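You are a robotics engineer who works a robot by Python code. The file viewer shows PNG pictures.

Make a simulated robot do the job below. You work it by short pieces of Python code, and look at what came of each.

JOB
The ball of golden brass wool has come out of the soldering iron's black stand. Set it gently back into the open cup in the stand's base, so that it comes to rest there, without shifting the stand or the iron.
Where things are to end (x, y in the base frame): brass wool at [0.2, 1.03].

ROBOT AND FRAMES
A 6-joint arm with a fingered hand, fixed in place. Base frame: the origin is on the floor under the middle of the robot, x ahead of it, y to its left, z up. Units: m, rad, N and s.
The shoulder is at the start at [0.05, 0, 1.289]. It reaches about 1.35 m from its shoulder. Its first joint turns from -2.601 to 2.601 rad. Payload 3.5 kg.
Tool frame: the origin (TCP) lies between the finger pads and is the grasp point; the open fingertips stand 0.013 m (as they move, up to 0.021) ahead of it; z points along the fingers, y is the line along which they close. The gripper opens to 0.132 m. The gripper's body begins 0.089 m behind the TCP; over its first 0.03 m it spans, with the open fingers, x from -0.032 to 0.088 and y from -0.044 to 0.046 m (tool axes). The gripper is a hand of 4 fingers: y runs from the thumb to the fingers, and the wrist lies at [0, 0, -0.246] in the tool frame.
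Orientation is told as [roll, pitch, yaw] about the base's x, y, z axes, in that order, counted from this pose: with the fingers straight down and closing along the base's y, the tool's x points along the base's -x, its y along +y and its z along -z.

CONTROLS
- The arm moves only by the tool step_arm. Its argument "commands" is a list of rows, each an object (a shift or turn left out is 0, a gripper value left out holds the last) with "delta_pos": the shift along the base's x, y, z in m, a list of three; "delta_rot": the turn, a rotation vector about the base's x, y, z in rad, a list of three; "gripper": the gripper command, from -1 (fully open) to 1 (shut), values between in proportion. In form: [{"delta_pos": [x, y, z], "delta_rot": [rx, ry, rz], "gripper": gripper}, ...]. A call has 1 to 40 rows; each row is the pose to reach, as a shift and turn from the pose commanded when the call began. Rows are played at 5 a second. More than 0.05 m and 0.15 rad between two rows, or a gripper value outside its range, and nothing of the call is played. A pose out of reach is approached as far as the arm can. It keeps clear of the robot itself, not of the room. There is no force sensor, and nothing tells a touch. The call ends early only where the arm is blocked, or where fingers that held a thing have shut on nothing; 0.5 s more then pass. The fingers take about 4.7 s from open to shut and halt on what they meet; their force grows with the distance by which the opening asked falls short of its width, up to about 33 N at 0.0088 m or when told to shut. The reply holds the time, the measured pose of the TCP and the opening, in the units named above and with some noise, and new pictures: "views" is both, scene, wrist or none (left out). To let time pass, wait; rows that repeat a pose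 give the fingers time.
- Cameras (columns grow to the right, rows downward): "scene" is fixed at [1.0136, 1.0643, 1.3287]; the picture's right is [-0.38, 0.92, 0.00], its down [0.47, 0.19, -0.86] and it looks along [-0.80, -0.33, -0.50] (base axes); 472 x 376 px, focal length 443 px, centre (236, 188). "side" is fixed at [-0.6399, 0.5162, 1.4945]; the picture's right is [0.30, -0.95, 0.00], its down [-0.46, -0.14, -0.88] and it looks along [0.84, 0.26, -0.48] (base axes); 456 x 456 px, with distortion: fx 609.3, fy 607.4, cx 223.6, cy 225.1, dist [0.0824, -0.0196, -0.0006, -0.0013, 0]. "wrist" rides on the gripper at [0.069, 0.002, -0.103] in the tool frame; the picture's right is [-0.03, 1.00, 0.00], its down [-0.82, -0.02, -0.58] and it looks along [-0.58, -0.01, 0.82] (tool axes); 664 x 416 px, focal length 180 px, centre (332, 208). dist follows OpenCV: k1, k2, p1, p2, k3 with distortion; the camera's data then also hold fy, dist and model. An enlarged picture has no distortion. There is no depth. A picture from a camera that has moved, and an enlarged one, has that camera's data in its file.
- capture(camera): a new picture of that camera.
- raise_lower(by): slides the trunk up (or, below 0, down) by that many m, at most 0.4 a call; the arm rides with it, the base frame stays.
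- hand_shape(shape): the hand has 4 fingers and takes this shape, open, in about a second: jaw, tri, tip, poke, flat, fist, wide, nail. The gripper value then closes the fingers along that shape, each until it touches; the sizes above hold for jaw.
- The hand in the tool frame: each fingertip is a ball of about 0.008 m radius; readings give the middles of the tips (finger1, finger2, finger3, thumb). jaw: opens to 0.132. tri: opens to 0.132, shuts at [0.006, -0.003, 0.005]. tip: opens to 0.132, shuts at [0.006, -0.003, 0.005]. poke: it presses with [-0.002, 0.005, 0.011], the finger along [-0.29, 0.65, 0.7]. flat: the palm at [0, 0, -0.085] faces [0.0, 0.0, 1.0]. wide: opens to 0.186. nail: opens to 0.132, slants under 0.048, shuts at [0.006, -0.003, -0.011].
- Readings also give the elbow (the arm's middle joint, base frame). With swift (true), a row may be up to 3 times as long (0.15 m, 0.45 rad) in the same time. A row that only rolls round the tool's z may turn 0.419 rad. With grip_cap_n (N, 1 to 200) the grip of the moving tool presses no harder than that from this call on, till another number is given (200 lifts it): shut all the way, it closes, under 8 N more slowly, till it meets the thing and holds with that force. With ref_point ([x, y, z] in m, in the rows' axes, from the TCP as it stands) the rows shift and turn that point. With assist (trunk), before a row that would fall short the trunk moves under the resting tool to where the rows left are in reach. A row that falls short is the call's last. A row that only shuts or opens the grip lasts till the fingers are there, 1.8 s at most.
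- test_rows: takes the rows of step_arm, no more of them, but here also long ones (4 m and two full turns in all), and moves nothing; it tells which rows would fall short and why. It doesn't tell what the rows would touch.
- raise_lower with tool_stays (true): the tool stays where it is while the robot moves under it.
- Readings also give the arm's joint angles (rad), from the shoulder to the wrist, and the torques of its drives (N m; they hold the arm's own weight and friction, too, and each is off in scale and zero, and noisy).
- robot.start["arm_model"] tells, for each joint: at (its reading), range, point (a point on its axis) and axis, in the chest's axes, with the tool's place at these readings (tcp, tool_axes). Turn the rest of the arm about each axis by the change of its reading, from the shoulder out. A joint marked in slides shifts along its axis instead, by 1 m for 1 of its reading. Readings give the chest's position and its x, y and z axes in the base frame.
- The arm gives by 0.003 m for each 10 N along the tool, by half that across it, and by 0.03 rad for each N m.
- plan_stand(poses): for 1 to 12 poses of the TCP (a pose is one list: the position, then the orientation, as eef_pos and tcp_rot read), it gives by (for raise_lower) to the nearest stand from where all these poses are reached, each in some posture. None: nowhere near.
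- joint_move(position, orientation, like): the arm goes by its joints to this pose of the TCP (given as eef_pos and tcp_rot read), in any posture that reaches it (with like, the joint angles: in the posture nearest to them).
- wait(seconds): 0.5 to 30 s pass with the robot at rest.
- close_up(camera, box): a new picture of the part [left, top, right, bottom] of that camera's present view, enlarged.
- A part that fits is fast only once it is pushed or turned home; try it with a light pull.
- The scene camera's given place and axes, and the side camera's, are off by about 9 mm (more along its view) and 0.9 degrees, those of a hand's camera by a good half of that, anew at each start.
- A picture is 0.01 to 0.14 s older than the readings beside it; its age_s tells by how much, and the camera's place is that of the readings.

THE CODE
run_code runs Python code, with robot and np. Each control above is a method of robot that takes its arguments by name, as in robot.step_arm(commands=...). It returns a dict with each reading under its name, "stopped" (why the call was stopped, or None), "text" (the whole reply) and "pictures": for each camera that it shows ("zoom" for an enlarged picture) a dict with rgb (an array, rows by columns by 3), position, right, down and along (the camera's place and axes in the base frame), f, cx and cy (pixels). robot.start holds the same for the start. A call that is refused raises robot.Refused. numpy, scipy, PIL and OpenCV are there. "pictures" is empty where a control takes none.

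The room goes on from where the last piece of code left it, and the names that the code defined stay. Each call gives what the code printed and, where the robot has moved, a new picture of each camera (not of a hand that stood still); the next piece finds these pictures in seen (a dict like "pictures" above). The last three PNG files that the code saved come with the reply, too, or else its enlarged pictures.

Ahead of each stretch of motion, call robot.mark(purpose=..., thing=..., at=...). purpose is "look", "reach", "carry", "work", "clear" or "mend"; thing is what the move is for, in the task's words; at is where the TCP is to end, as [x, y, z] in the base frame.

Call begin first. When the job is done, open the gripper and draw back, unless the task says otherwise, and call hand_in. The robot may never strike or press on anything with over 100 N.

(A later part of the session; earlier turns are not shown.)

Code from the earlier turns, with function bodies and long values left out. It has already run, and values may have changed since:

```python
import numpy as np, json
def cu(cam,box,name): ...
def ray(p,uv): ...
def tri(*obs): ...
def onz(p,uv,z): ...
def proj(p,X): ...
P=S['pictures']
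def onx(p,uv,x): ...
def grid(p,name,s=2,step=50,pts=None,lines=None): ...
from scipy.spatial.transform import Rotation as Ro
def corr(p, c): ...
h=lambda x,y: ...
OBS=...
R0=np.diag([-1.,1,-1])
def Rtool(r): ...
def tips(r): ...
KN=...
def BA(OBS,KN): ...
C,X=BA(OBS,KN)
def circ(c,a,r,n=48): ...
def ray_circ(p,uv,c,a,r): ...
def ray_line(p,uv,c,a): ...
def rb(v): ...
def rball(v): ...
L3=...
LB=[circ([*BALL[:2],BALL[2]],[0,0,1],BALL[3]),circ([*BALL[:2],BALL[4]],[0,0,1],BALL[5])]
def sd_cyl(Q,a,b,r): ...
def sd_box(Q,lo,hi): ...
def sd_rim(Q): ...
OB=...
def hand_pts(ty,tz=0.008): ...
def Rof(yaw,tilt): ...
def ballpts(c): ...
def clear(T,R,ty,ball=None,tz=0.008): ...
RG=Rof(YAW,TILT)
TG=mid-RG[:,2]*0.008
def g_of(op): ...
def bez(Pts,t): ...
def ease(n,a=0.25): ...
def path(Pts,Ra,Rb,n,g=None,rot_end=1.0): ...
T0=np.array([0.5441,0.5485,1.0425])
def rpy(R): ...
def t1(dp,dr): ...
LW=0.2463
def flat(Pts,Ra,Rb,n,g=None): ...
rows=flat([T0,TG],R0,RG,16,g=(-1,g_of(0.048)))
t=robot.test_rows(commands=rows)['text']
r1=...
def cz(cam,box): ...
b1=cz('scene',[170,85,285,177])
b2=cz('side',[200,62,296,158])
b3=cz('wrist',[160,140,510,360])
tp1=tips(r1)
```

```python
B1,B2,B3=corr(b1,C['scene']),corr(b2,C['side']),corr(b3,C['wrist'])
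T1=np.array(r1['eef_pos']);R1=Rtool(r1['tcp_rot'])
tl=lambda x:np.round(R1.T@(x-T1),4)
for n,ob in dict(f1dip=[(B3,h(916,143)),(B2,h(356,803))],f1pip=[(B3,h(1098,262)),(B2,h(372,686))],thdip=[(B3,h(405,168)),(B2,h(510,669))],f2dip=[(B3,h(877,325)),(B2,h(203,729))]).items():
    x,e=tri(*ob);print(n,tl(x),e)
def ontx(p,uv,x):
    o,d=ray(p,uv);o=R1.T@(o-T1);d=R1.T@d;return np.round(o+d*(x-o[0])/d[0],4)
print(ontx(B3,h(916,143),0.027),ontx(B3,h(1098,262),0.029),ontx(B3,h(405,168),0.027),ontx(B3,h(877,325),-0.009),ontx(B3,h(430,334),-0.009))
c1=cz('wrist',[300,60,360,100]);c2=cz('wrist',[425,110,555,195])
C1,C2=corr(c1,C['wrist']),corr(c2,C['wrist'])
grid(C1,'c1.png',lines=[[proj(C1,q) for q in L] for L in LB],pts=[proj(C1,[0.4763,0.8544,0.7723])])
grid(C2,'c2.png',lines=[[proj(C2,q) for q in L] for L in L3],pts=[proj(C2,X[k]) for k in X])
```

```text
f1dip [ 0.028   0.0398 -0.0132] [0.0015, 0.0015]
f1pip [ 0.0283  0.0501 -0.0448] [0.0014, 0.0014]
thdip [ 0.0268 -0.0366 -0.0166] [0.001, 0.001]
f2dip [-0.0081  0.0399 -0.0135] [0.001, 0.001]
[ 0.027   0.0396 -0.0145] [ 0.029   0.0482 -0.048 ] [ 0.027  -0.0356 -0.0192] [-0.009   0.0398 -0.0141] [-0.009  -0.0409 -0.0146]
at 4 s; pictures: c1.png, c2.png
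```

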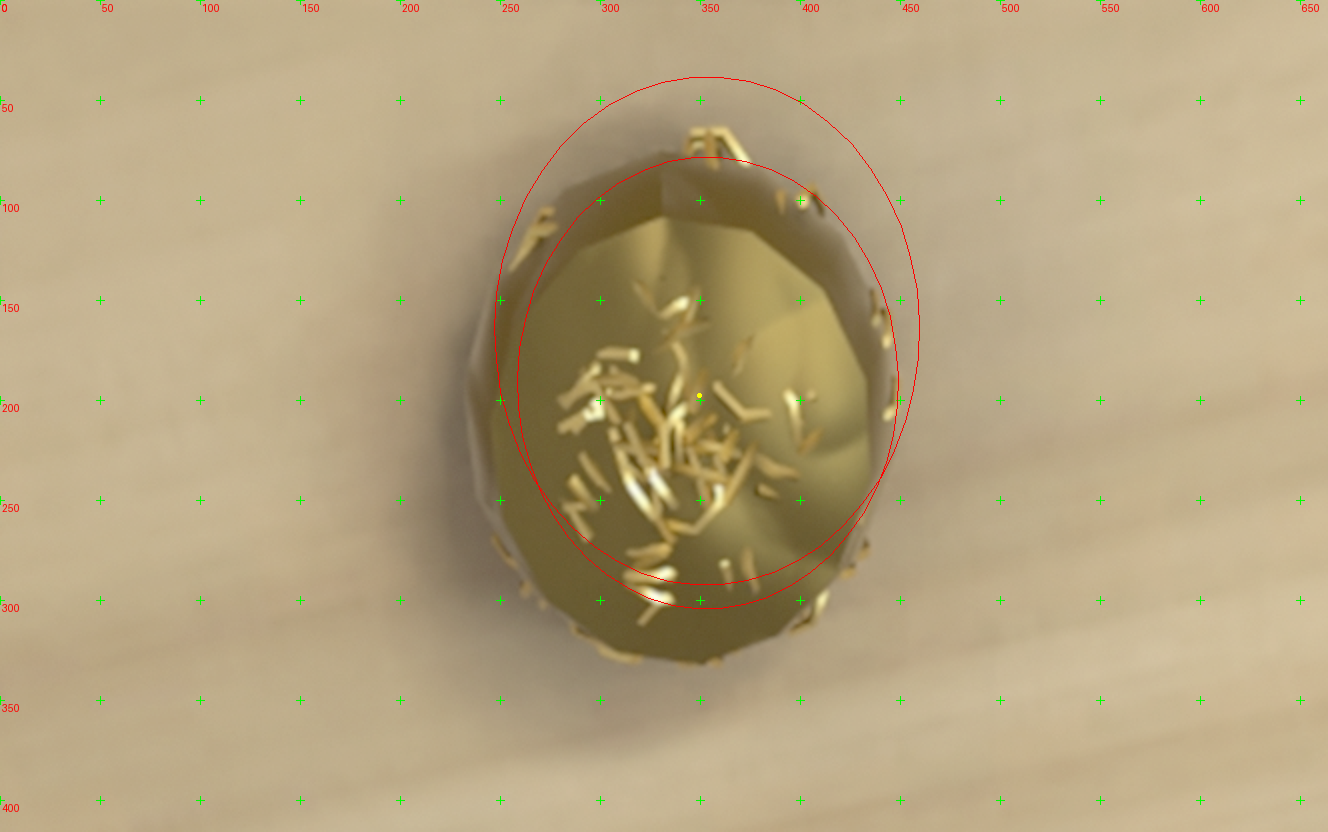

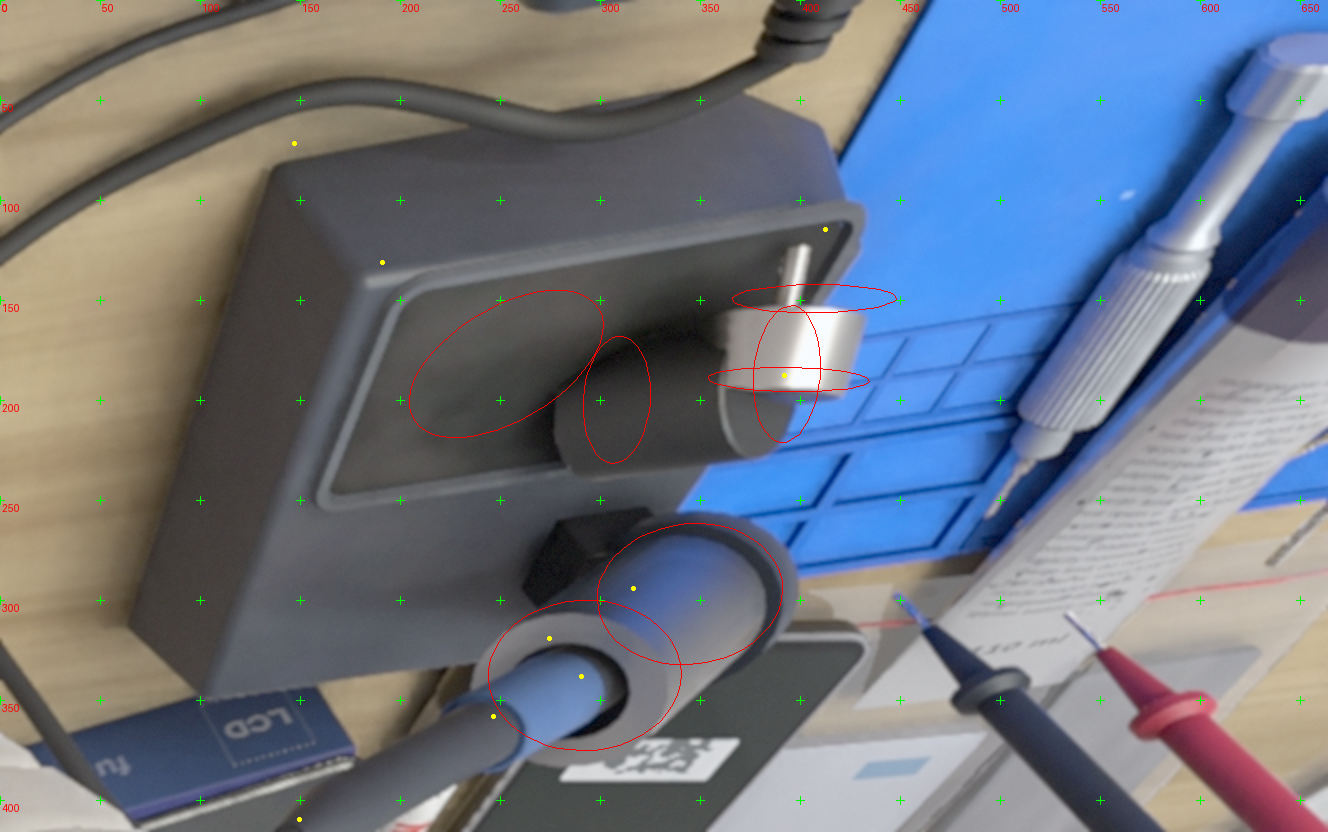

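```python
OBS['shoulder'].append(('wrist',c1,h(680,440)))
OBS['bt'].append(('wrist',c2,h(366,282)));OBS['bb'].append(('wrist',c2,h(273,167)));OBS['pin'].append(('wrist',c2,h(800,246)))
OBS['tubetop'].append(('wrist',c2,h(570,689)));OBS['blue'].append(('wrist',c2,h(482,733)));OBS['blk'].append(('wrist',c2,h(758,390)))
OBS['desk'].append(('wrist',seen['wrist'],(234,14)))
KN+=[('scene',b1,h(770,514),tp1[1]),('scene',b1,h(622,622),tp1[2]),('scene',b1,h(447,623),tp1[3]),('side',b2,h(435,749),tp1[3]),('side',b2,h(338,824),tp1[0]),('side',b2,h(190,752),tp1[1]),
('wrist',b3,h(796,147),tp1[0]),('wrist',b3,h(777,306),tp1[1]),('wrist',b3,h(531,311),tp1[2]),('wrist',b3,h(500,155),tp1[3])]
Cold,Xold=C,X
C,X=BA(OBS,KN)
```

```text
tubetop scene 0.3; tubetop side 0.2; tubetop wrist 0.3; blue scene 0.2; blue side 0.4; blue wrist 0.4; tail scene 0.4; tail side 0.4; pin scene 0.1; pin side 0.1; pin wrist 0.2; bt scene 0.2; bt side 0.2; bt wrist 0.4; bb scene 0.3; bb side 0.7; bb wrist 0.8; blk scene 0.6; blk side 0.1; blk wrist 0.5; ch1 scene 0.4; ch1 side 0.4; ch2 scene 0.2; ch2 side 0.2; shoulder scene 0.1; shoulder side 0.2; shoulder wrist 0.9; shoulder wrist 0.9; desk scene 0.5; desk side 0.9; desk wrist 0.8; desk wrist 0.8; kn side 1.5; kn side 0.6; kn scene 0.6; kn scene 1.1; kn wrist 1.1; kn wrist 0.5; kn wrist 0.8; kn wrist 1.5; kn scene 0.9; kn scene 1.0; kn scene 0.8; kn side 2.2; kn side 2.3; kn side 2.6; kn wrist 0.7; kn wrist 1.7; kn wrist 1.2; kn wrist 1.7; 
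scene [-0.0032 -0.0023 -0.0069 -0.0054  0.0034  0.0019]
side [-0.0059  0.0025 -0.0102  0.     -0.0018  0.0122]
wrist [-0.0011 -0.0022 -0.0042  0.0029 -0.0002  0.0036]
tubetop [0.2011 1.0722 0.8533]
blue [0.2308 1.0603 0.872 ]
tail [0.29   1.0356 0.9118]
pin [0.15   1.0147 0.7916]
bt [0.234  1.0071 0.7874]
bb [0.239  0.9999 0.7489]
blk [0.1565 1.0369 0.8087]
ch1 [0.1413 1.1167 0.7864]
ch2 [0.1552 1.1304 0.7866]
shoulder [0.4767 0.8588 0.7646]
desk [0.5984 0.7533 0.7491]
at 4 s; pictures: none, as the robot has not moved
```

```python
def hand_pts(ty,tz=0.005):
    Q=[];r=[];k=ty-0.027
    for sx in(1,-1):
        for sy in(1,-1):
            J=np.array([[0.018*sx,0.033*sy,-0.091],[0.018*sx,(0.0495+0.4*k)*sy,-0.044],[0.018*sx,(0.040+0.8*k)*sy,-0.013],[0.018*sx,ty*sy,tz]])
            for a,b,r1_,r2 in zip(J[:-1],J[1:],[0.011,0.0092,0.008],[0.011,0.0092,0.008]):
                for t in np.linspace(0,1,10):Q.append(a+(b-a)*t);r.append(r1_+(r2-r1_)*t)
            for j,rr,w in[(J[1],0.010,0.0105),(J[2],0.0085,0.0095)]:
                for s_ in(-1,0,1):
                    for q in circ(j+[s_*w,0,0],[1,0,0.0001],rr,12):Q.append(q);r.append(0)
    for x in np.linspace(-0.035,0.035,8):
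        for y in np.linspace(-0.046,0.046,10):
            for z in(-0.088,-0.11,-0.138):Q.append([x,y,z]);r.append(0)
    for c in([0.05,0,-0.11],[0.075,0.002,-0.112],[0.085,0.002,-0.125],[-0.04,0,-0.11],[-0.04,0,-0.13]):Q.append(c);r.append(0.017)
    for z in np.linspace(-0.15,-0.25,5):Q.append([0,0,z]);r.append(0.045)
    return np.array(Q),np.array(r)
def place_T(c,R,tilt,dz=0):
    n=-R[:,0].copy();n[2]=0;n/=np.linalg.norm(n)
    return np.array([*c,0.790+0.0095+dz+0.018*np.sin(np.radians(tilt))])-0.002*n-R[:,2]*0.005
for c in([0.207,1.027],[0.208,1.025]):
  for yaw in(72,76,80,84,88):
    for tilt in(16,20):
        R=Rof(yaw,tilt);print(c,yaw,tilt,clear(place_T(c,R,tilt,0.001),R,0.021,[*c,0.791],0.005))
```

```text
[0.207, 1.027] 72 16 {'tube': 4.5, 'iron': 23.0, 'black': -1.3, 'noz': -4.7, 'rim': 0.1, 'box': 30.5, 'lead': 38.7, 'b_black': 7.9, 'b_rim': 3.8, 'b_box': 86.3, 'b_lead': 97.5}
[0.207, 1.027] 72 20 {'tube': 5.3, 'iron': 23.9, 'black': -0.7, 'noz': -4.6, 'rim': 0.1, 'box': 23.9, 'lead': 42.5, 'b_black': 7.9, 'b_rim': 3.8, 'b_box': 86.3, 'b_lead': 97.5}
[0.207, 1.027] 76 16 {'tube': 7.1, 'iron': 20.1, 'black': 0.2, 'noz': -2.4, 'rim': 0.1, 'box': 30.3, 'lead': 37.6, 'b_black': 7.9, 'b_rim': 3.8, 'b_box': 86.3, 'b_lead': 97.5}
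[0.207, 1.027] 76 20 {'tube': 8.0, 'iron': 24.7, 'black': 0.8, 'noz': -2.6, 'rim': 0.1, 'box': 23.9, 'lead': 40.5, 'b_black': 7.9, 'b_rim': 3.8, 'b_box': 86.3, 'b_lead': 97.5}
[0.207, 1.027] 80 16 {'tube': 9.9, 'iron': 17.4, 'black': 0.2, 'noz': -2.1, 'rim': 0.1, 'box': 30.3, 'lead': 36.9, 'b_black': 7.9, 'b_rim': 3.8, 'b_box': 86.3, 'b_lead': 97.5}
[0.207, 1.027] 80 20 {'tube': 10.5, 'iron': 21.9, 'black': 1.0, 'noz': -1.5, 'rim': 0.2, 'box': 23.9, 'lead': 38.9, 'b_black': 7.9, 'b_rim': 3.8, 'b_box': 86.3, 'b_lead': 97.5}
[0.207, 1.027] 84 16 {'tube': 12.5, 'iron': 14.8, 'black': -0.7, 'noz': 0.3, 'rim': 0.2, 'box': 30.3, 'lead': 36.7, 'b_black': 7.9, 'b_rim': 3.8, 'b_box': 86.3, 'b_lead': 97.5}
[0.207, 1.027] 84 20 {'tube': 13.1, 'iron': 19.1, 'black': 0.2, 'noz': 0.9, 'rim': 0.2, 'box': 23.9, 'lead': 37.8, 'b_black': 7.9, 'b_rim': 3.8, 'b_box': 86.3, 'b_lead': 97.5}
[0.207, 1.027] 88 16 {'tube': 14.8, 'iron': 12.1, 'black': -1.1, 'noz': 2.8, 'rim': 0.1, 'box': 30.3, 'lead': 37.1, 'b_black': 7.9, 'b_rim': 3.8, 'b_box': 86.3, 'b_lead': 97.5}
[0.207, 1.027] 88 20 {'tube': 15.4, 'iron': 16.4, 'black': -0.1, 'noz': 3.4, 'rim': 0.1, 'box': 23.9, 'lead': 37.0, 'b_black': 7.9, 'b_rim': 3.8, 'b_box': 86.3, 'b_lead': 97.5}
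[0.208, 1.025] 72 16 {'tube': 6.4, 'iron': 24.2, 'black': -0.8, 'noz': -2.8, 'rim': 0.1, 'box': 30.3, 'lead': 38.3, 'b_black': 9.7, 'b_rim': 2.9, 'b_box': 84.3, 'b_lead': 95.7}
[0.208, 1.025] 72 20 {'tube': 7.1, 'iron': 24.5, 'black': -0.2, 'noz': -2.7, 'rim': 0.1, 'box': 23.9, 'lead': 42.4, 'b_black': 9.7, 'b_rim': 2.9, 'b_box': 84.3, 'b_lead': 95.7}
[0.208, 1.025] 76 16 {'tube': 8.9, 'iron': 21.3, 'black': 0.7, 'noz': -2.4, 'rim': 0.1, 'box': 30.3, 'lead': 37.0, 'b_black': 9.7, 'b_rim': 2.9, 'b_box': 84.3, 'b_lead': 95.7}
[0.208, 1.025] 76 20 {'tube': 9.8, 'iron': 26.4, 'black': 1.3, 'noz': -1.9, 'rim': 0.1, 'box': 23.9, 'lead': 40.3, 'b_black': 9.7, 'b_rim': 2.9, 'b_box': 84.3, 'b_lead': 95.7}
[0.208, 1.025] 80 16 {'tube': 11.7, 'iron': 18.5, 'black': 0.5, 'noz': -0.2, 'rim': 0.1, 'box': 30.3, 'lead': 36.2, 'b_black': 9.7, 'b_rim': 2.9, 'b_box': 84.3, 'b_lead': 95.7}
[0.208, 1.025] 80 20 {'tube': 12.3, 'iron': 23.6, 'black': 1.3, 'noz': 0.4, 'rim': 0.1, 'box': 23.9, 'lead': 38.6, 'b_black': 9.7, 'b_rim': 2.9, 'b_box': 84.3, 'b_lead': 95.7}
[0.208, 1.025] 84 16 {'tube': 14.4, 'iron': 15.9, 'black': -0.0, 'noz': 2.2, 'rim': 0.1, 'box': 30.3, 'lead': 35.8, 'b_black': 9.7, 'b_rim': 2.9, 'b_box': 84.3, 'b_lead': 95.7}
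[0.208, 1.025] 84 20 {'tube': 14.9, 'iron': 20.8, 'black': 0.9, 'noz': 2.8, 'rim': 0.1, 'box': 23.9, 'lead': 37.2, 'b_black': 9.7, 'b_rim': 2.9, 'b_box': 84.3, 'b_lead': 95.7}
[0.208, 1.025] 88 16 {'tube': 16.7, 'iron': 13.5, 'black': -0.1, 'noz': 4.7, 'rim': 0.1, 'box': 30.3, 'lead': 36.0, 'b_black': 9.7, 'b_rim': 2.9, 'b_box': 84.3, 'b_lead': 95.7}
[0.208, 1.025] 88 20 {'tube': 17.3, 'iron': 18.1, 'black': 0.9, 'noz': 5.3, 'rim': 0.1, 'box': 23.9, 'lead': 36.3, 'b_black': 9.7, 'b_rim': 2.9, 'b_box': 84.3, 'b_lead': 95.7}
at 4 s; pictures: none, as the robot has not moved
```

```python
def Rof2(yaw,tilt,side):
    return (Ro.from_euler('z',yaw,degrees=True)*Ro.from_euler('x',side,degrees=True)*Ro.from_euler('y',-tilt,degrees=True)).as_matrix()@R0
print(Rof2(80,16,6)[:,2])
def pose_for(c,yaw,tilt,side,gt,gs=0,hl=0.0095,lift=0.0):
    Rg=Rof2(yaw,gt,gs);n=np.array([np.cos(np.radians(yaw)),np.sin(np.radians(yaw)),0])
    off=np.array([0,0,hl+0.018*np.sin(np.radians(gt))+0.019*abs(np.sin(np.radians(gs)))])-0.002*n-Rg[:,2]*0.005
    R=Rof2(yaw,tilt,side);D=R@Rg.T;B=ballpts([0,0,0])@D.T
    o=np.array([*c,0.790+lift-B[:,2].min()]);return o+D@off,R,B+o
for c in([0.2065,1.026],):
  for yaw in(78,82,86):
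    for tilt in(10,13,16):
      for side in(4,8):
        T,R,B=pose_for(c,yaw,tilt,side,tilt);o=clear(T,R,0.021,None,0.005);print(c,yaw,tilt,side,o,round(OB['black'](B).min()*1e3,1),round(OB['rim'](B).min()*1e3,1))
```

```text
[-0.05108878  0.28889784 -0.9559958 ]
[0.2065, 1.026] 78 10 4 {'tube': 7.8, 'iron': 6.8, 'black': 1.8, 'noz': -0.8, 'rim': -1.3, 'box': 39.5, 'lead': 26.4} 8.9 3.8
[0.2065, 1.026] 78 10 8 {'tube': 7.3, 'iron': 6.6, 'black': 4.4, 'noz': 2.4, 'rim': -1.7, 'box': 39.6, 'lead': 17.8} 9.7 3.7
[0.2065, 1.026] 78 13 4 {'tube': 8.5, 'iron': 11.9, 'black': 2.4, 'noz': -0.5, 'rim': -1.3, 'box': 34.8, 'lead': 29.0} 8.9 3.8
[0.2065, 1.026] 78 13 8 {'tube': 7.9, 'iron': 11.1, 'black': 5.0, 'noz': 2.8, 'rim': -1.7, 'box': 35.1, 'lead': 21.2} 9.7 3.7
[0.2065, 1.026] 78 16 4 {'tube': 9.1, 'iron': 17.0, 'black': 2.9, 'noz': 0.0, 'rim': -1.3, 'box': 30.3, 'lead': 31.9} 8.9 3.8
[0.2065, 1.026] 78 16 8 {'tube': 8.7, 'iron': 15.9, 'black': 5.6, 'noz': 3.2, 'rim': -1.7, 'box': 30.7, 'lead': 25.7} 9.7 3.7
[0.2065, 1.026] 82 10 4 {'tube': 10.6, 'iron': 3.5, 'black': 0.9, 'noz': 1.2, 'rim': -1.3, 'box': 39.4, 'lead': 26.5} 8.9 3.8
[0.2065, 1.026] 82 10 8 {'tube': 9.9, 'iron': 2.6, 'black': 3.4, 'noz': 4.3, 'rim': -1.7, 'box': 39.6, 'lead': 17.4} 9.7 3.7
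[0.2065, 1.026] 82 13 4 {'tube': 11.2, 'iron': 8.5, 'black': 1.8, 'noz': 1.7, 'rim': -1.3, 'box': 34.7, 'lead': 27.9} 8.9 3.8
[0.2065, 1.026] 82 13 8 {'tube': 10.5, 'iron': 7.0, 'black': 4.8, 'noz': 4.7, 'rim': -1.7, 'box': 35.1, 'lead': 19.2} 9.7 3.7
[0.2065, 1.026] 82 16 4 {'tube': 11.6, 'iron': 13.5, 'black': 2.5, 'noz': 2.3, 'rim': -1.3, 'box': 30.2, 'lead': 30.6} 8.9 3.8
[0.2065, 1.026] 82 16 8 {'tube': 10.9, 'iron': 11.7, 'black': 6.1, 'noz': 5.1, 'rim': -1.7, 'box': 30.7, 'lead': 22.6} 9.7 3.7
[0.2065, 1.026] 86 10 4 {'tube': 12.6, 'iron': 0.5, 'black': 0.0, 'noz': 3.5, 'rim': -1.3, 'box': 39.3, 'lead': 27.4} 8.9 3.8
[0.2065, 1.026] 86 10 8 {'tube': 11.8, 'iron': -1.3, 'black': 2.5, 'noz': 6.3, 'rim': -1.7, 'box': 39.7, 'lead': 18.3} 9.7 3.7
[0.2065, 1.026] 86 13 4 {'tube': 13.5, 'iron': 5.3, 'black': 1.2, 'noz': 4.0, 'rim': -1.3, 'box': 34.7, 'lead': 27.6} 8.9 3.8
[0.2065, 1.026] 86 13 8 {'tube': 12.8, 'iron': 3.0, 'black': 3.9, 'noz': 6.8, 'rim': -1.7, 'box': 35.1, 'lead': 18.3} 9.7 3.7
[0.2065, 1.026] 86 16 4 {'tube': 14.2, 'iron': 10.2, 'black': 2.0, 'noz': 4.4, 'rim': -1.3, 'box': 30.3, 'lead': 29.1} 8.9 3.8
[0.2065, 1.026] 86 16 8 {'tube': 13.3, 'iron': 7.7, 'black': 5.2, 'noz': 7.2, 'rim': -1.7, 'box': 30.7, 'lead': 20.2} 9.7 3.7
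at 4 s; pictures: none, as the robot has not moved
```

```python
r2=robot.raise_lower(by=-0.262);print(r2['text']);tp2=tips(r2);print(np.round(tp2,4))
d1=cz('scene',[195,245,295,325]);d2=cz('side',[195,215,270,290]);d3=cz('wrist',[242,130,422,245])
for n,p,c in[('b1',d1,'scene'),('b2',d2,'side'),('b3',d3,'wrist')]:
    q=corr(p,C[c]);pp=[proj(q,x) for x in tp2];print(n,np.round(np.array(pp)*2));grid(p,n+'.png',pts=pp,lines=[[proj(q,x) for x in circ(X['shoulder'],[0,0,1],0.0158)]])
```

```text
time: 7.0
eef_pos: [0.4741, 0.8516, 0.7898]
tcp_rot: [0.0, -0.28, 1.393]
opening: 0.047
shape: jaw
fingertips: [[0.0178, 0.0317, 0.0061], [-0.0177, 0.0319, 0.0066], [-0.0184, -0.0316, 0.007], [0.0183, -0.0319, 0.006]]
joint angles: [-1.086, 0.0, 0.202, 0.206, 0.087, -1.304, -1.888]
joint torques: [0.23, 0.03, 0.14, 0.27, 0.13, 0.25, 0.01]
elbow: [0.4149, 0.6954, 1.0282]
trunk travel left (down, up): [-0.692, 0.278]
chest position: [0.0002, -0.0006, 1.0266]
chest axes: [[1.0, 0.0, 0.0], [0.0, 1.0, 0.0], [0.0, 0.0, 1.0]]
[[0.4402 0.842  0.779 ]
 [0.446  0.8758 0.7883]
 [0.5087 0.8653 0.7882]
 [0.5027 0.8303 0.779 ]]
b1 [[469. 293.]
 [623. 321.]
 [451. 528.]
 [286. 490.]]
b2 [[472. 581.]
 [304. 494.]
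 [456. 337.]
 [626. 420.]]
b3 [[1014.  342.]
 [ 974.  637.]
 [ 399.  654.]
 [ 337.  357.]]
at 7 s; pictures: scene, wrist, side, b1.png, b2.png, b3.png
```

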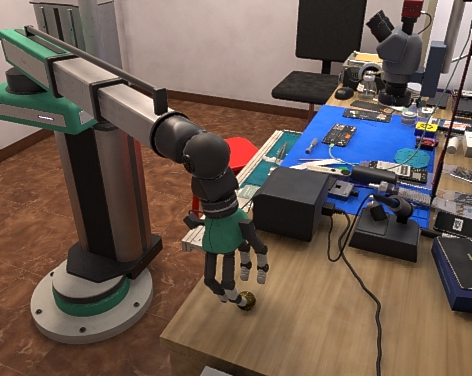

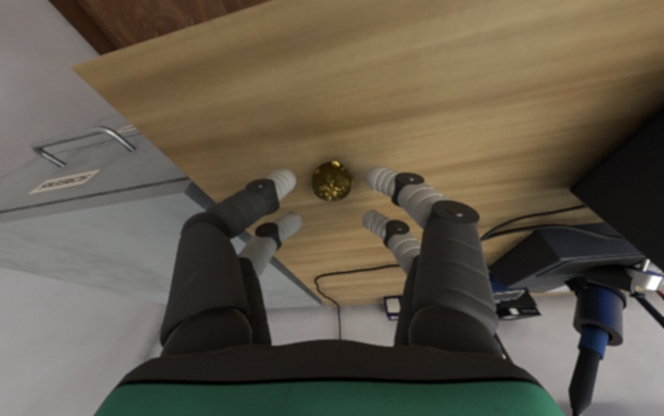

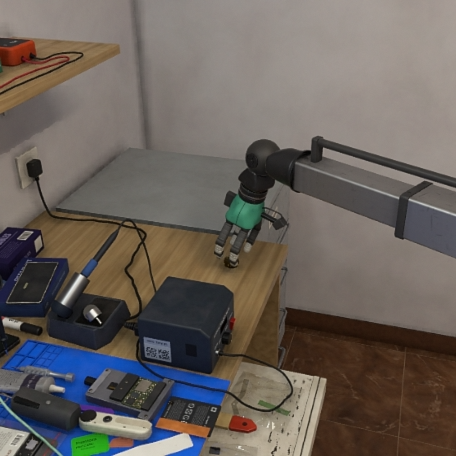

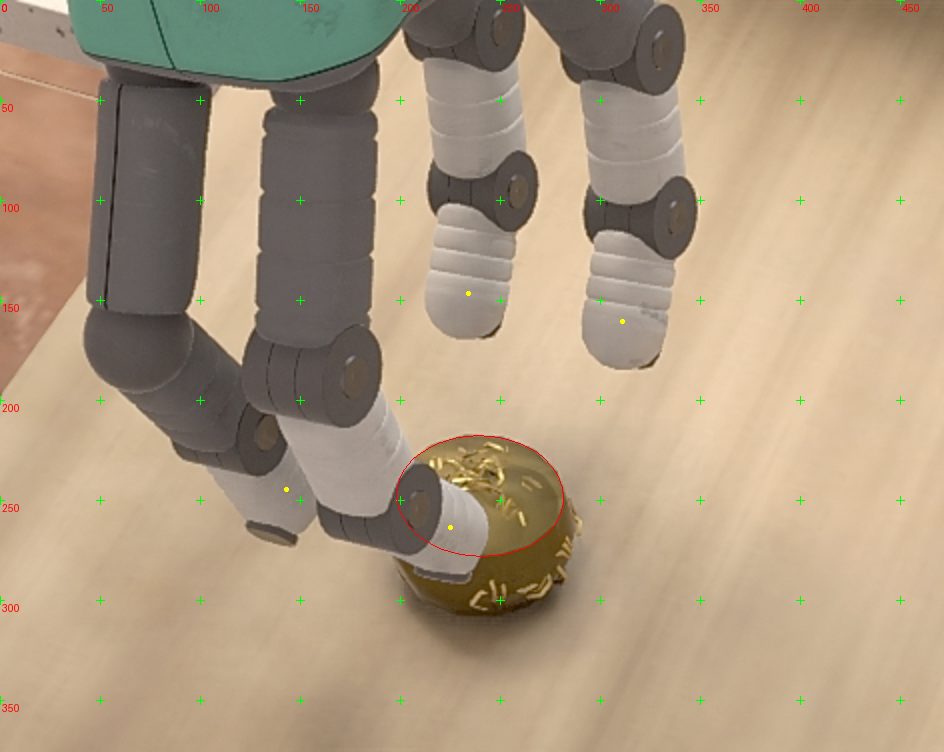

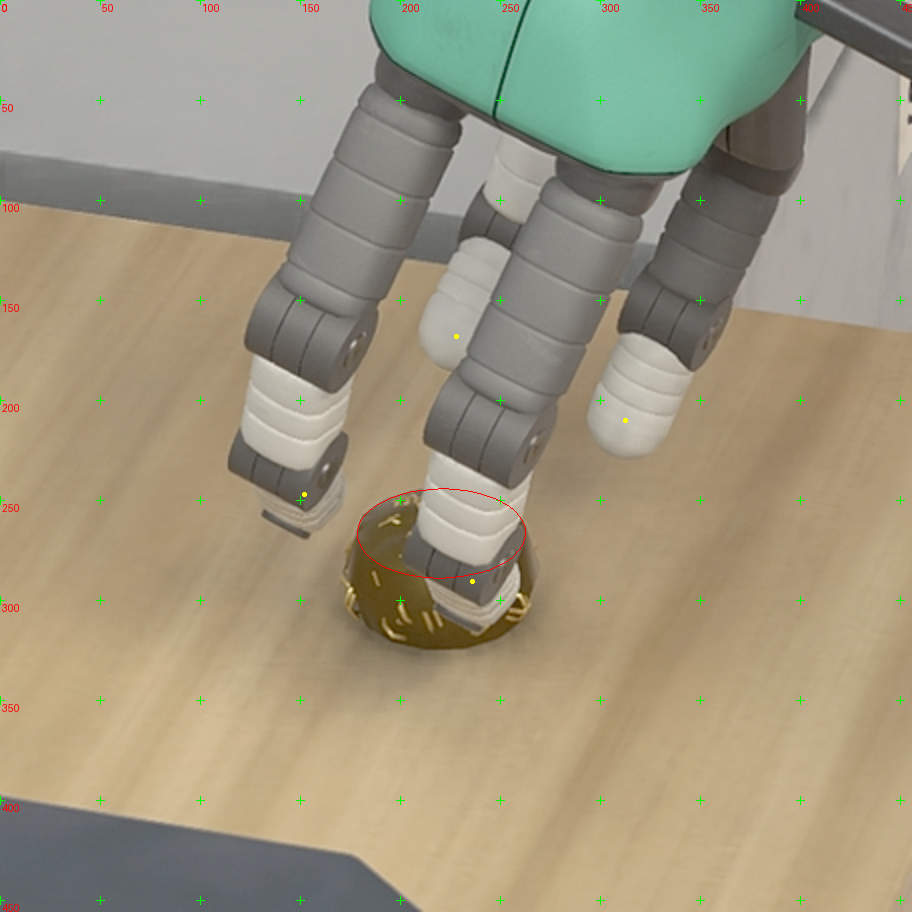

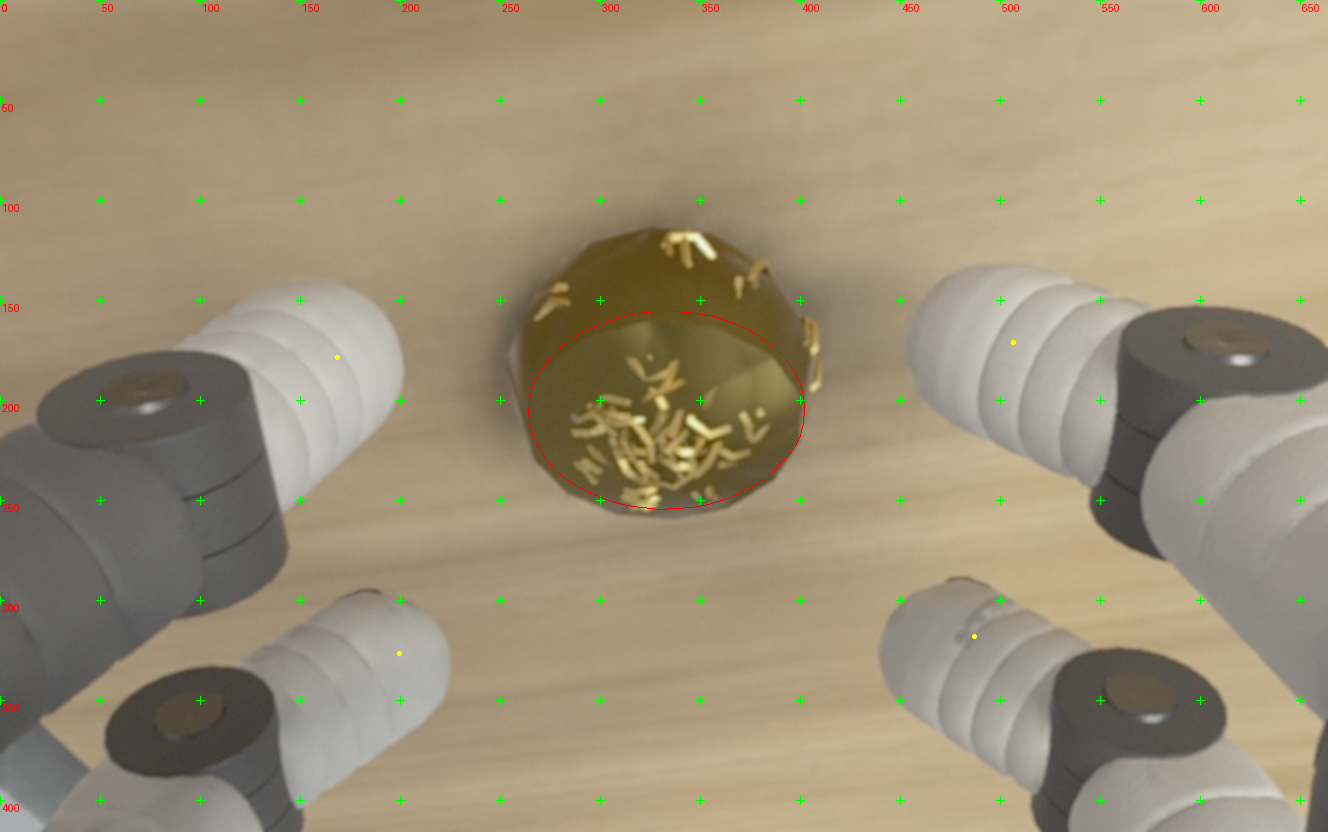

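```python
OBS['shoulder'].append(('wrist',d3,h(665,419)))
OBS['desk'].append(('wrist',seen['wrist'],(73.5,67)))
KN=KN[:8]+[KN[8],KN[11]]
new=[('scene',d1,h(466,299),tp2[0]),('scene',d1,h(624,327),tp2[1]),('scene',d1,h(445,531),tp2[2]),('scene',d1,h(275,495),tp2[3]),('side',d2,h(629,417),tp2[3]),('side',d2,h(460,329),tp2[2]),
('wrist',d3,h(1003,349),tp2[0]),('wrist',d3,h(965,653),tp2[1]),('wrist',d3,h(368,665),tp2[2]),('wrist',d3,h(312,365),tp2[3])]
KN+=new
C,X=BA(OBS,KN)
rs=[robot.capture(camera='wrist') for i in range(4)]
print(rs[0]['text'])
print([r.get('eef_pos') for r in rs])
D1,D2,D3=corr(d1,C['scene']),corr(d2,C['side']),corr(d3,C['wrist'])
print('tips seen',tri((D1,h(466,299)),(D3,h(1003,349))),tri((D1,h(624,327)),(D3,h(965,653))),tri((D1,h(445,531)),(D3,h(368,665)),(D2,h(460,329))),tri((D1,h(275,495)),(D3,h(312,365)),(D2,h(629,417))))
e1=cz('wrist',[484,205,664,345]);E1=corr(e1,C['wrist']);grid(E1,'e1.png',pts=[proj(E1,X[k]) for k in X])
```

```text
tubetop scene 0.3; tubetop side 0.3; tubetop wrist 0.4; blue scene 0.3; blue side 0.3; blue wrist 0.2; tail scene 0.3; tail side 0.3; pin scene 0.2; pin side 0.1; pin wrist 0.3; bt scene 0.1; bt side 0.2; bt wrist 0.3; bb scene 0.3; bb side 0.7; bb wrist 0.7; blk scene 0.7; blk side 0.1; blk wrist 0.6; ch1 scene 0.6; ch1 side 0.6; ch2 scene 0.0; ch2 side 0.0; shoulder scene 0.2; shoulder side 0.4; shoulder wrist 0.7; shoulder wrist 0.5; shoulder wrist 0.3; desk scene 0.5; desk side 0.5; desk wrist 0.7; desk wrist 0.7; desk wrist 0.8; kn side 0.9; kn side 0.1; kn scene 1.0; kn scene 0.6; kn wrist 1.5; kn wrist 0.2; kn wrist 1.9; kn wrist 2.3; kn scene 0.2; kn side 1.4; kn scene 0.5; kn scene 0.9; kn scene 0.3; kn scene 1.4; kn side 0.8; kn side 1.6; kn wrist 0.6; kn wrist 1.7; kn wrist 2.5; kn wrist 1.4; 
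scene [-0.0013 -0.004  -0.0061 -0.007   0.0012 -0.0006]
side [ 0.0012 -0.0018 -0.0113 -0.003  -0.007   0.013 ]
wrist [-0.0003 -0.0023 -0.0037  0.0025  0.0008  0.003 ]
tubetop [0.2008 1.0715 0.8543]
blue [0.2306 1.0596 0.873 ]
tail [0.2899 1.0351 0.9129]
pin [0.1499 1.0141 0.7925]
bt [0.2336 1.0067 0.7884]
bb [0.2385 0.9995 0.7498]
blk [0.1563 1.0363 0.8096]
ch1 [0.1407 1.1161 0.7876]
ch2 [0.1545 1.1298 0.7878]
shoulder [0.476  0.8591 0.765 ]
desk [0.5978 0.7541 0.7489]
taken
[None, None, None, None]
tips seen (array([0.4406, 0.8424, 0.7791]), [0.0003, 0.0003]) (array([0.4466, 0.877 , 0.7892]), [0.0003, 0.0003]) (array([0.5103, 0.8652, 0.7894]), [0.0005, 0.0006, 0.0003]) (array([0.5039, 0.8299, 0.7795]), [0.0005, 0.0004, 0.0004])
at 7 s; pictures: e1.png
```

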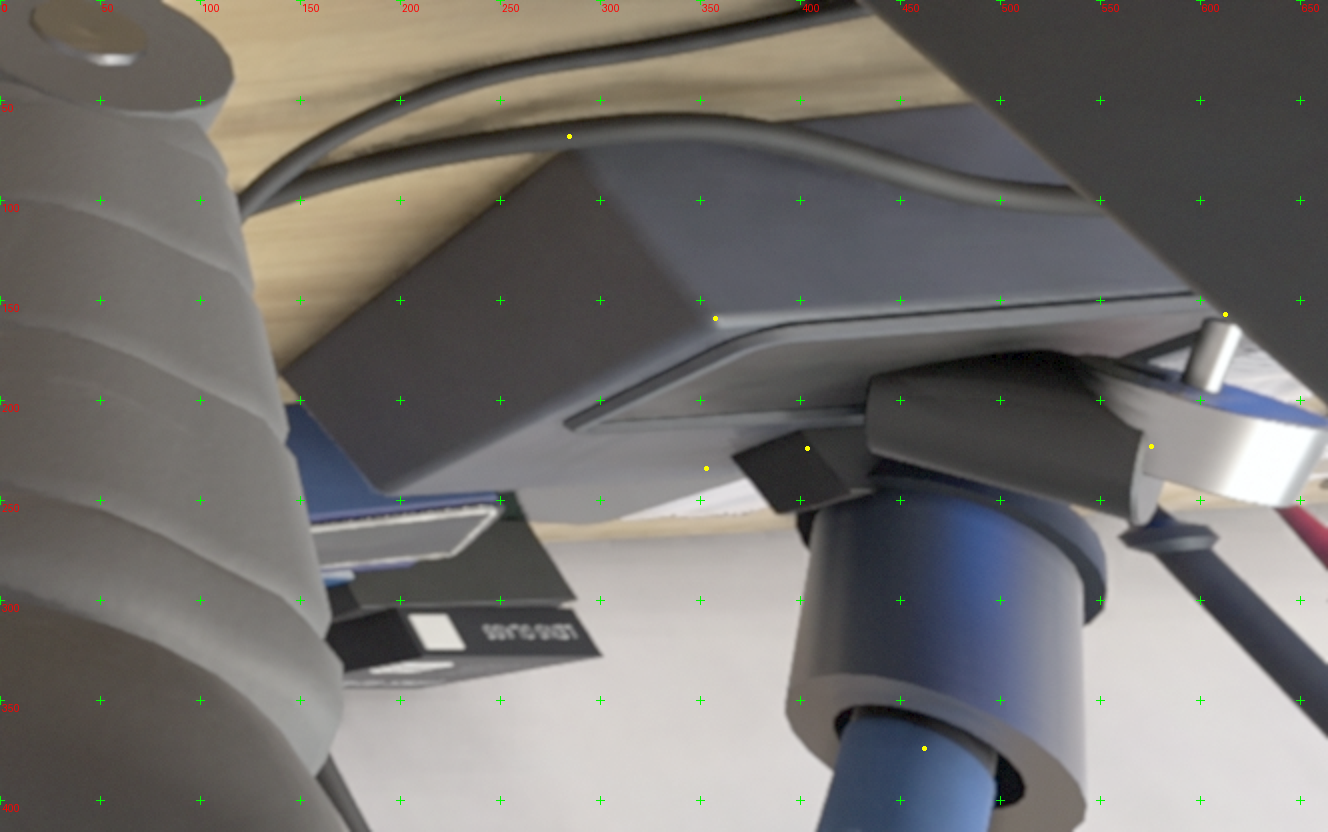

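```python
RG2=Rof(80,13)
robot.mark(purpose='reach',thing='brass wool',at=[0.4755,0.8565,0.769])
rows=flat([[0,0],[0.0006,0.0049]],RG,RG2,2)
r=robot.step_arm(commands=rows);print(r['eef_pos'],r['tcp_rot'],r['stopped'],r['chest position'])
r=robot.raise_lower(by=-0.018);print(r['eef_pos'],r['stopped'],r['chest position']);print(np.round(tips(r),4))
r3=robot.step_arm(commands=[{'gripper':1.0}],grip_cap_n=8);print(r3['text']);tp3=tips(r3);print(np.round(tp3,4))
d1=cz('scene',[195,255,295,335]);d2=cz('side',[195,215,270,290]);d3=cz('wrist',[242,140,422,255])
for n,p,c in[('b1',d1,'scene'),('b2',d2,'side'),('b3',d3,'wrist')]:
    q=corr(p,C[c]);pp=[proj(q,x) for x in tp3];grid(p,n+'.png',pts=pp,lines=[[proj(q,x) for x in circ(X['shoulder'],[0,0,1],0.0158)]])
```

```text
[0.4759, 0.8561, 0.7861] [0.0, -0.225, 1.391] None [0.0002, -0.0006, 1.0271]
[0.475, 0.8575, 0.7687] None [-0.0003, -0.0002, 1.0099]
[[0.4407 0.8468 0.76  ]
 [0.4469 0.8816 0.7663]
 [0.5095 0.8711 0.7659]
 [0.5034 0.8356 0.7587]]
time: 10.9
eef_pos: [0.4751, 0.8574, 0.7686]
tcp_rot: [-0.001, -0.223, 1.393]
opening: 0.0189
shape: jaw
fingertips: [[0.0175, 0.0188, 0.005], [-0.0186, 0.0113, 0.0044], [-0.0176, -0.0097, 0.0032], [0.0185, -0.0169, 0.005]]
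joint angles: [-1.093, 0.0, 0.211, 0.215, 0.066, -1.358, -1.876]
joint torques: [-0.24, 0.02, 0.01, -0.02, 0.04, 0.15, -0.01]
elbow: [0.4176, 0.7144, 1.0083]
joints allow a turn about the tool's z of: [4.887, -1.047]
trunk travel left (down, up): [-0.674, 0.296]
chest position: [-0.0003, -0.0002, 1.0099]
chest axes: [[1.0, 0.0, 0.0001], [0.0, 1.0, 0.0001], [-0.0001, -0.0001, 1.0]]
[[0.4538 0.845  0.7598]
 [0.4674 0.8782 0.7684]
 [0.4878 0.8733 0.7694]
 [0.4887 0.8377 0.7596]]
at 11 s; pictures: scene, wrist, side, b1.png, b2.png, b3.png
```

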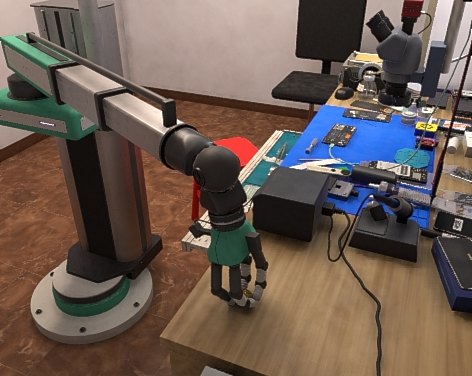

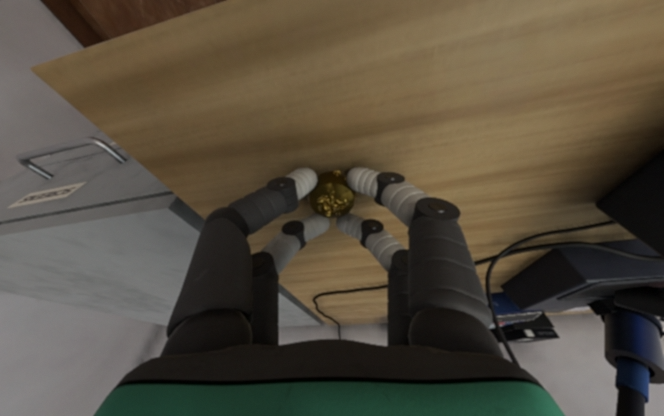

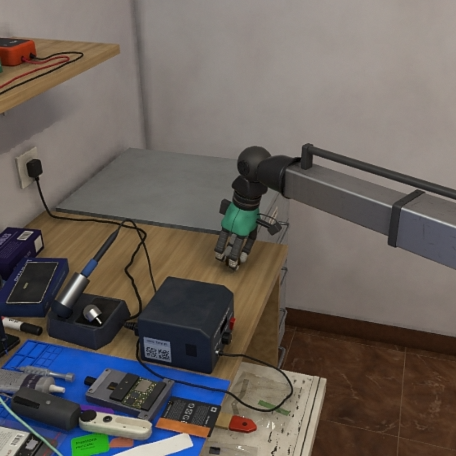

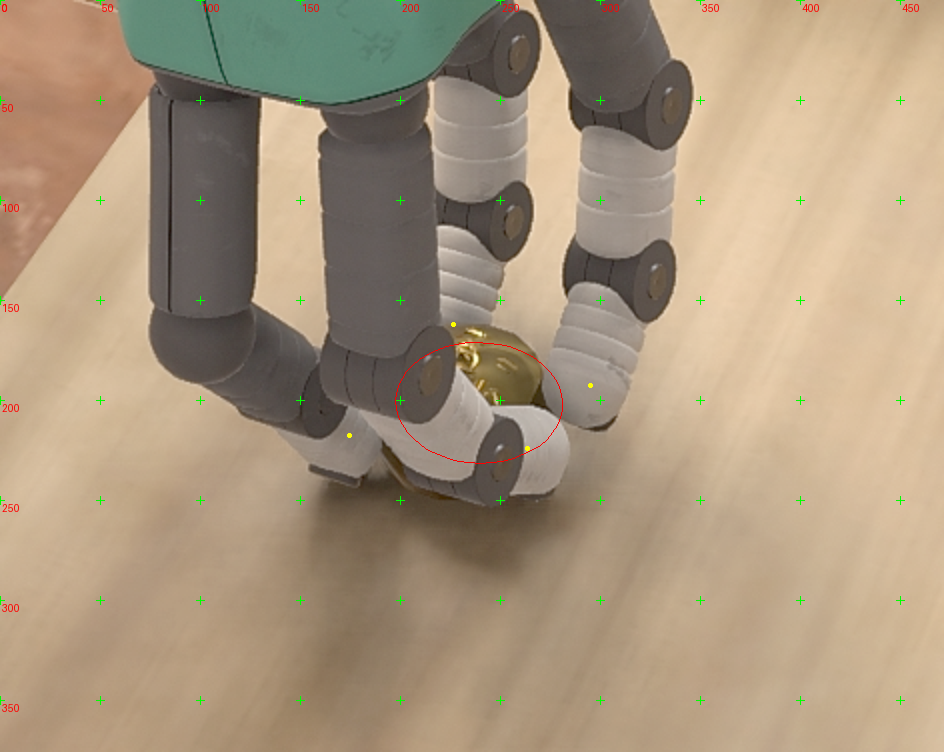

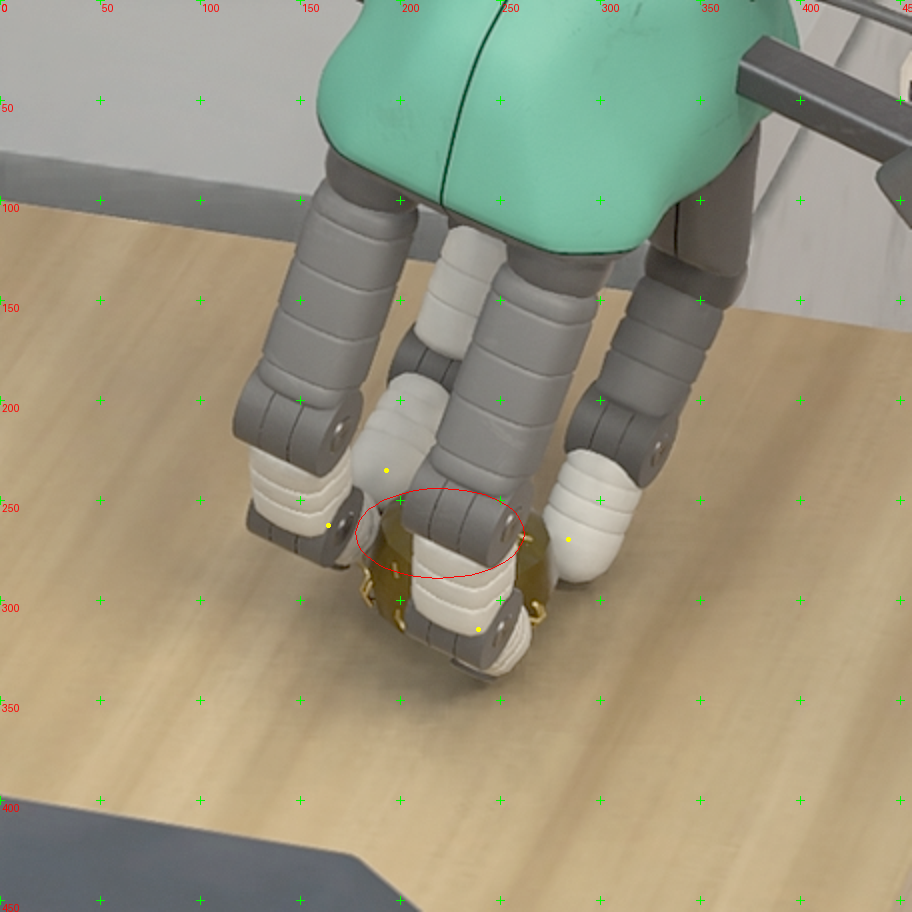

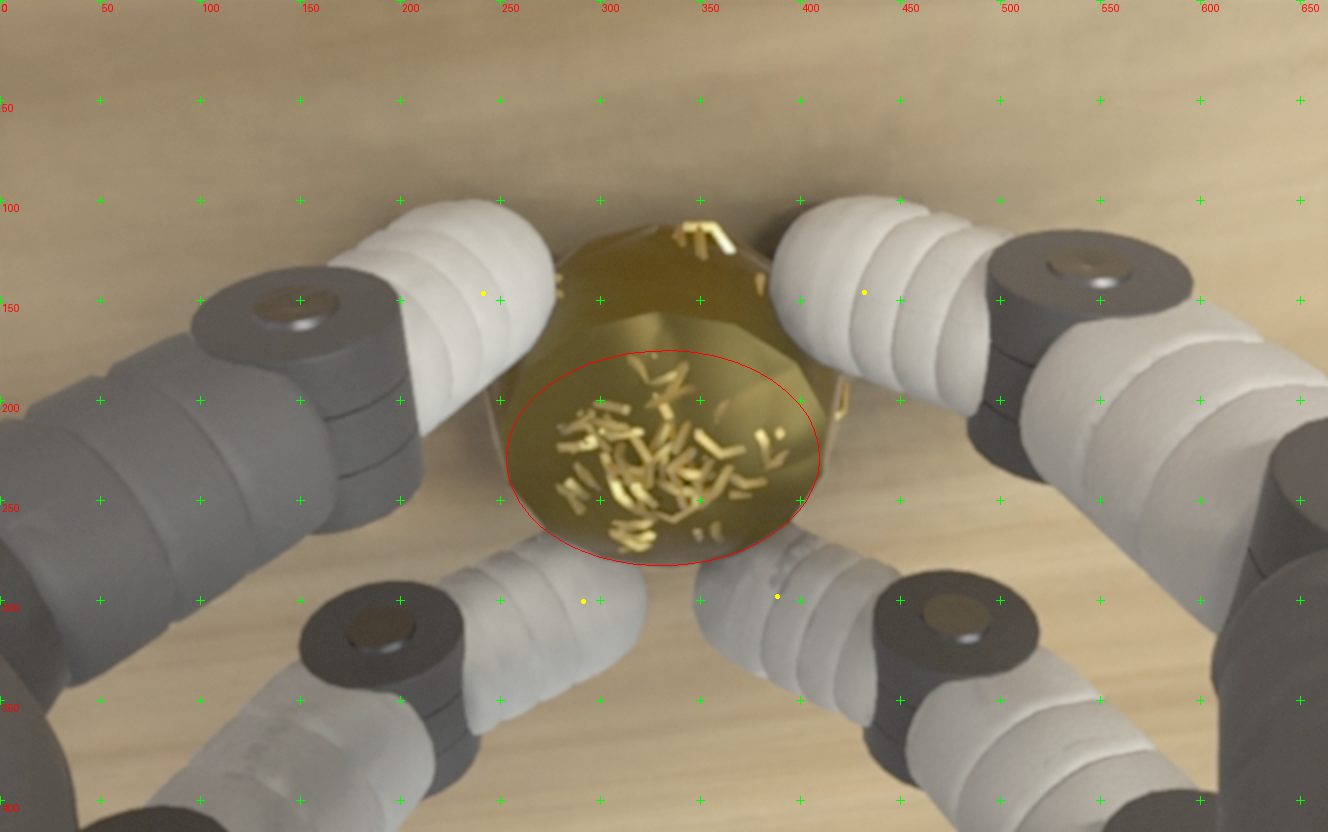

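```python
def shiftvec(): return np.mean([X[k]-Xold[k] for k in('tubetop','blk','bt','pin','blue')],axis=0)
SH=shiftvec();print(SH)
Ps,Pd=corr(P['scene'],C['scene']),corr(P['side'],C['side'])
print('box',tri((Ps,(253,196)),(Pd,(229,285))),tri((Ps,(314,207)),(Pd,(169,277))),tri((Ps,(329,173)),(Pd,(137,319))))
def clr(T,R,ty=0.019,B=None):
    o=clear(np.array(T)-SH,R,ty,None,0.005)
    if B is not None:
        W=np.array(T)+B@R.T-SH
        for k in('black','rim'):o['b_'+k]=round(float(OB[k](W).min())*1000,1)
        o['b_floor']=round(float(W[:,2].min()-0.790)*1000,1)
    return o
RP=Rof2(82,16,7)
Tg=np.array(r3['eef_pos'])
for lift in(0.055,0.08,0.115):
  for ctrl in([0.34,0.93],[0.30,0.945],[0.30,0.96],[0.30,0.975],[0.26,0.96],[0.26,0.975]):
    A=Tg+[0,0,lift];m={}
    for row in flat([A,ctrl,[0.212,1.005]],RG2,RP,40):
        o=clr(A+row['delta_pos'],Ro.from_rotvec(row['delta_rot']).as_matrix()@RG2)
        for k in o:m[k]=min(m.get(k,1e9),o[k])
    print(lift,ctrl,m)
```

```text
[-0.00082758  0.00497955 -0.00098579]
box (array([0.267 , 0.7959, 0.8432]), [0.0034, 0.0034]) (array([0.26  , 0.9206, 0.8428]), [0.0013, 0.0013]) (array([0.1152, 0.9202, 0.8482]), [0.0002, 0.0002])
0.055 [0.34, 0.93] {'tube': 28.6, 'iron': 30.8, 'black': 24.2, 'noz': 24.6, 'rim': 23.8, 'box': -4.5, 'lead': 22.5}
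0.055 [0.3, 0.945] {'tube': 28.6, 'iron': 30.8, 'black': 24.2, 'noz': 24.6, 'rim': 23.8, 'box': -7.0, 'lead': 25.5}
0.055 [0.3, 0.96] {'tube': 28.6, 'iron': 30.8, 'black': 24.2, 'noz': 24.6, 'rim': 23.8, 'box': -1.8, 'lead': 19.7}
0.055 [0.3, 0.975] {'tube': 28.6, 'iron': 30.3, 'black': 24.2, 'noz': 24.6, 'rim': 23.8, 'box': 4.1, 'lead': 13.6}
0.055 [0.26, 0.96] {'tube': 28.6, 'iron': 30.8, 'black': 24.2, 'noz': 24.6, 'rim': 23.8, 'box': -9.6, 'lead': 29.0}
0.055 [0.26, 0.975] {'tube': 28.6, 'iron': 30.8, 'black': 24.2, 'noz': 24.6, 'rim': 23.8, 'box': -4.5, 'lead': 22.7}
0.08 [0.34, 0.93] {'tube': 26.5, 'iron': 25.7, 'black': 40.1, 'noz': 41.1, 'rim': 45.8, 'box': 2.5, 'lead': 25.5}
0.08 [0.3, 0.945] {'tube': 26.5, 'iron': 25.7, 'black': 40.1, 'noz': 41.1, 'rim': 45.8, 'box': 2.1, 'lead': 28.4}
0.08 [0.3, 0.96] {'tube': 26.5, 'iron': 25.7, 'black': 40.1, 'noz': 41.1, 'rim': 45.8, 'box': 4.7, 'lead': 22.8}
0.08 [0.3, 0.975] {'tube': 26.5, 'iron': 25.7, 'black': 40.1, 'noz': 41.1, 'rim': 45.8, 'box': 10.2, 'lead': 16.8}
0.08 [0.26, 0.96] {'tube': 26.5, 'iron': 25.7, 'black': 40.1, 'noz': 41.1, 'rim': 45.8, 'box': -0.2, 'lead': 28.4}
0.08 [0.26, 0.975] {'tube': 26.5, 'iron': 25.7, 'black': 40.1, 'noz': 41.1, 'rim': 45.8, 'box': 2.4, 'lead': 25.8}
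0.115 [0.34, 0.93] {'tube': 41.4, 'iron': 19.7, 'black': 70.1, 'noz': 67.6, 'rim': 79.3, 'box': 26.0, 'lead': 26.2}
0.115 [0.3, 0.945] {'tube': 41.4, 'iron': 19.7, 'black': 70.1, 'noz': 67.6, 'rim': 79.3, 'box': 24.5, 'lead': 27.3}
0.115 [0.3, 0.96] {'tube': 41.4, 'iron': 19.7, 'black': 70.1, 'noz': 67.6, 'rim': 79.3, 'box': 27.6, 'lead': 25.1}
0.115 [0.3, 0.975] {'tube': 41.4, 'iron': 19.4, 'black': 70.1, 'noz': 67.6, 'rim': 79.3, 'box': 31.6, 'lead': 19.4}
0.115 [0.26, 0.96] {'tube': 41.4, 'iron': 19.7, 'black': 70.1, 'noz': 67.6, 'rim': 79.3, 'box': 23.2, 'lead': 28.3}
0.115 [0.26, 0.975] {'tube': 41.4, 'iron': 19.7, 'black': 70.1, 'noz': 67.6, 'rim': 79.3, 'box': 25.9, 'lead': 26.5}
at 11 s; pictures: none, as the robot has not moved
```

```python
robot.mark(purpose='carry',thing='brass wool',at=[0.207,1.031,0.810])
r4=robot.raise_lower(by=0.112);print(r4['text']);tp4=tips(r4)
f1=cz('scene',[195,215,295,295]);f2=cz('side',[200,180,270,250]);f3=cz('wrist',[242,140,422,255])
for n,p,c in[('b1',f1,'scene'),('b2',f2,'side'),('b3',f3,'wrist')]:
    q=corr(p,C[c]);pp=[proj(q,x) for x in tp4];grid(p,n+'.png',pts=pp)
```

```text
time: 12.8
eef_pos: [0.4748, 0.8563, 0.8816]
tcp_rot: [-0.001, -0.223, 1.393]
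opening: 0.0185
shape: jaw
fingertips: [[0.0175, 0.0188, 0.005], [-0.0186, 0.0113, 0.0044], [-0.0182, -0.0095, 0.0043], [0.0185, -0.0169, 0.005]]
joint angles: [-1.093, 0.0, 0.211, 0.215, 0.066, -1.358, -1.878]
joint torques: [-0.09, 0.03, -0.07, -0.19, 0.12, 0.32, 0.0]
elbow: [0.4204, 0.7143, 1.1187]
trunk travel left (down, up): [-0.786, 0.184]
chest position: [0.0001, 0.0005, 1.1218]
chest axes: [[1.0, 0.0, 0.0], [0.0, 1.0, 0.0], [0.0, 0.0, 1.0]]
at 13 s; pictures: scene, wrist, side, b1.png, b2.png, b3.png
```

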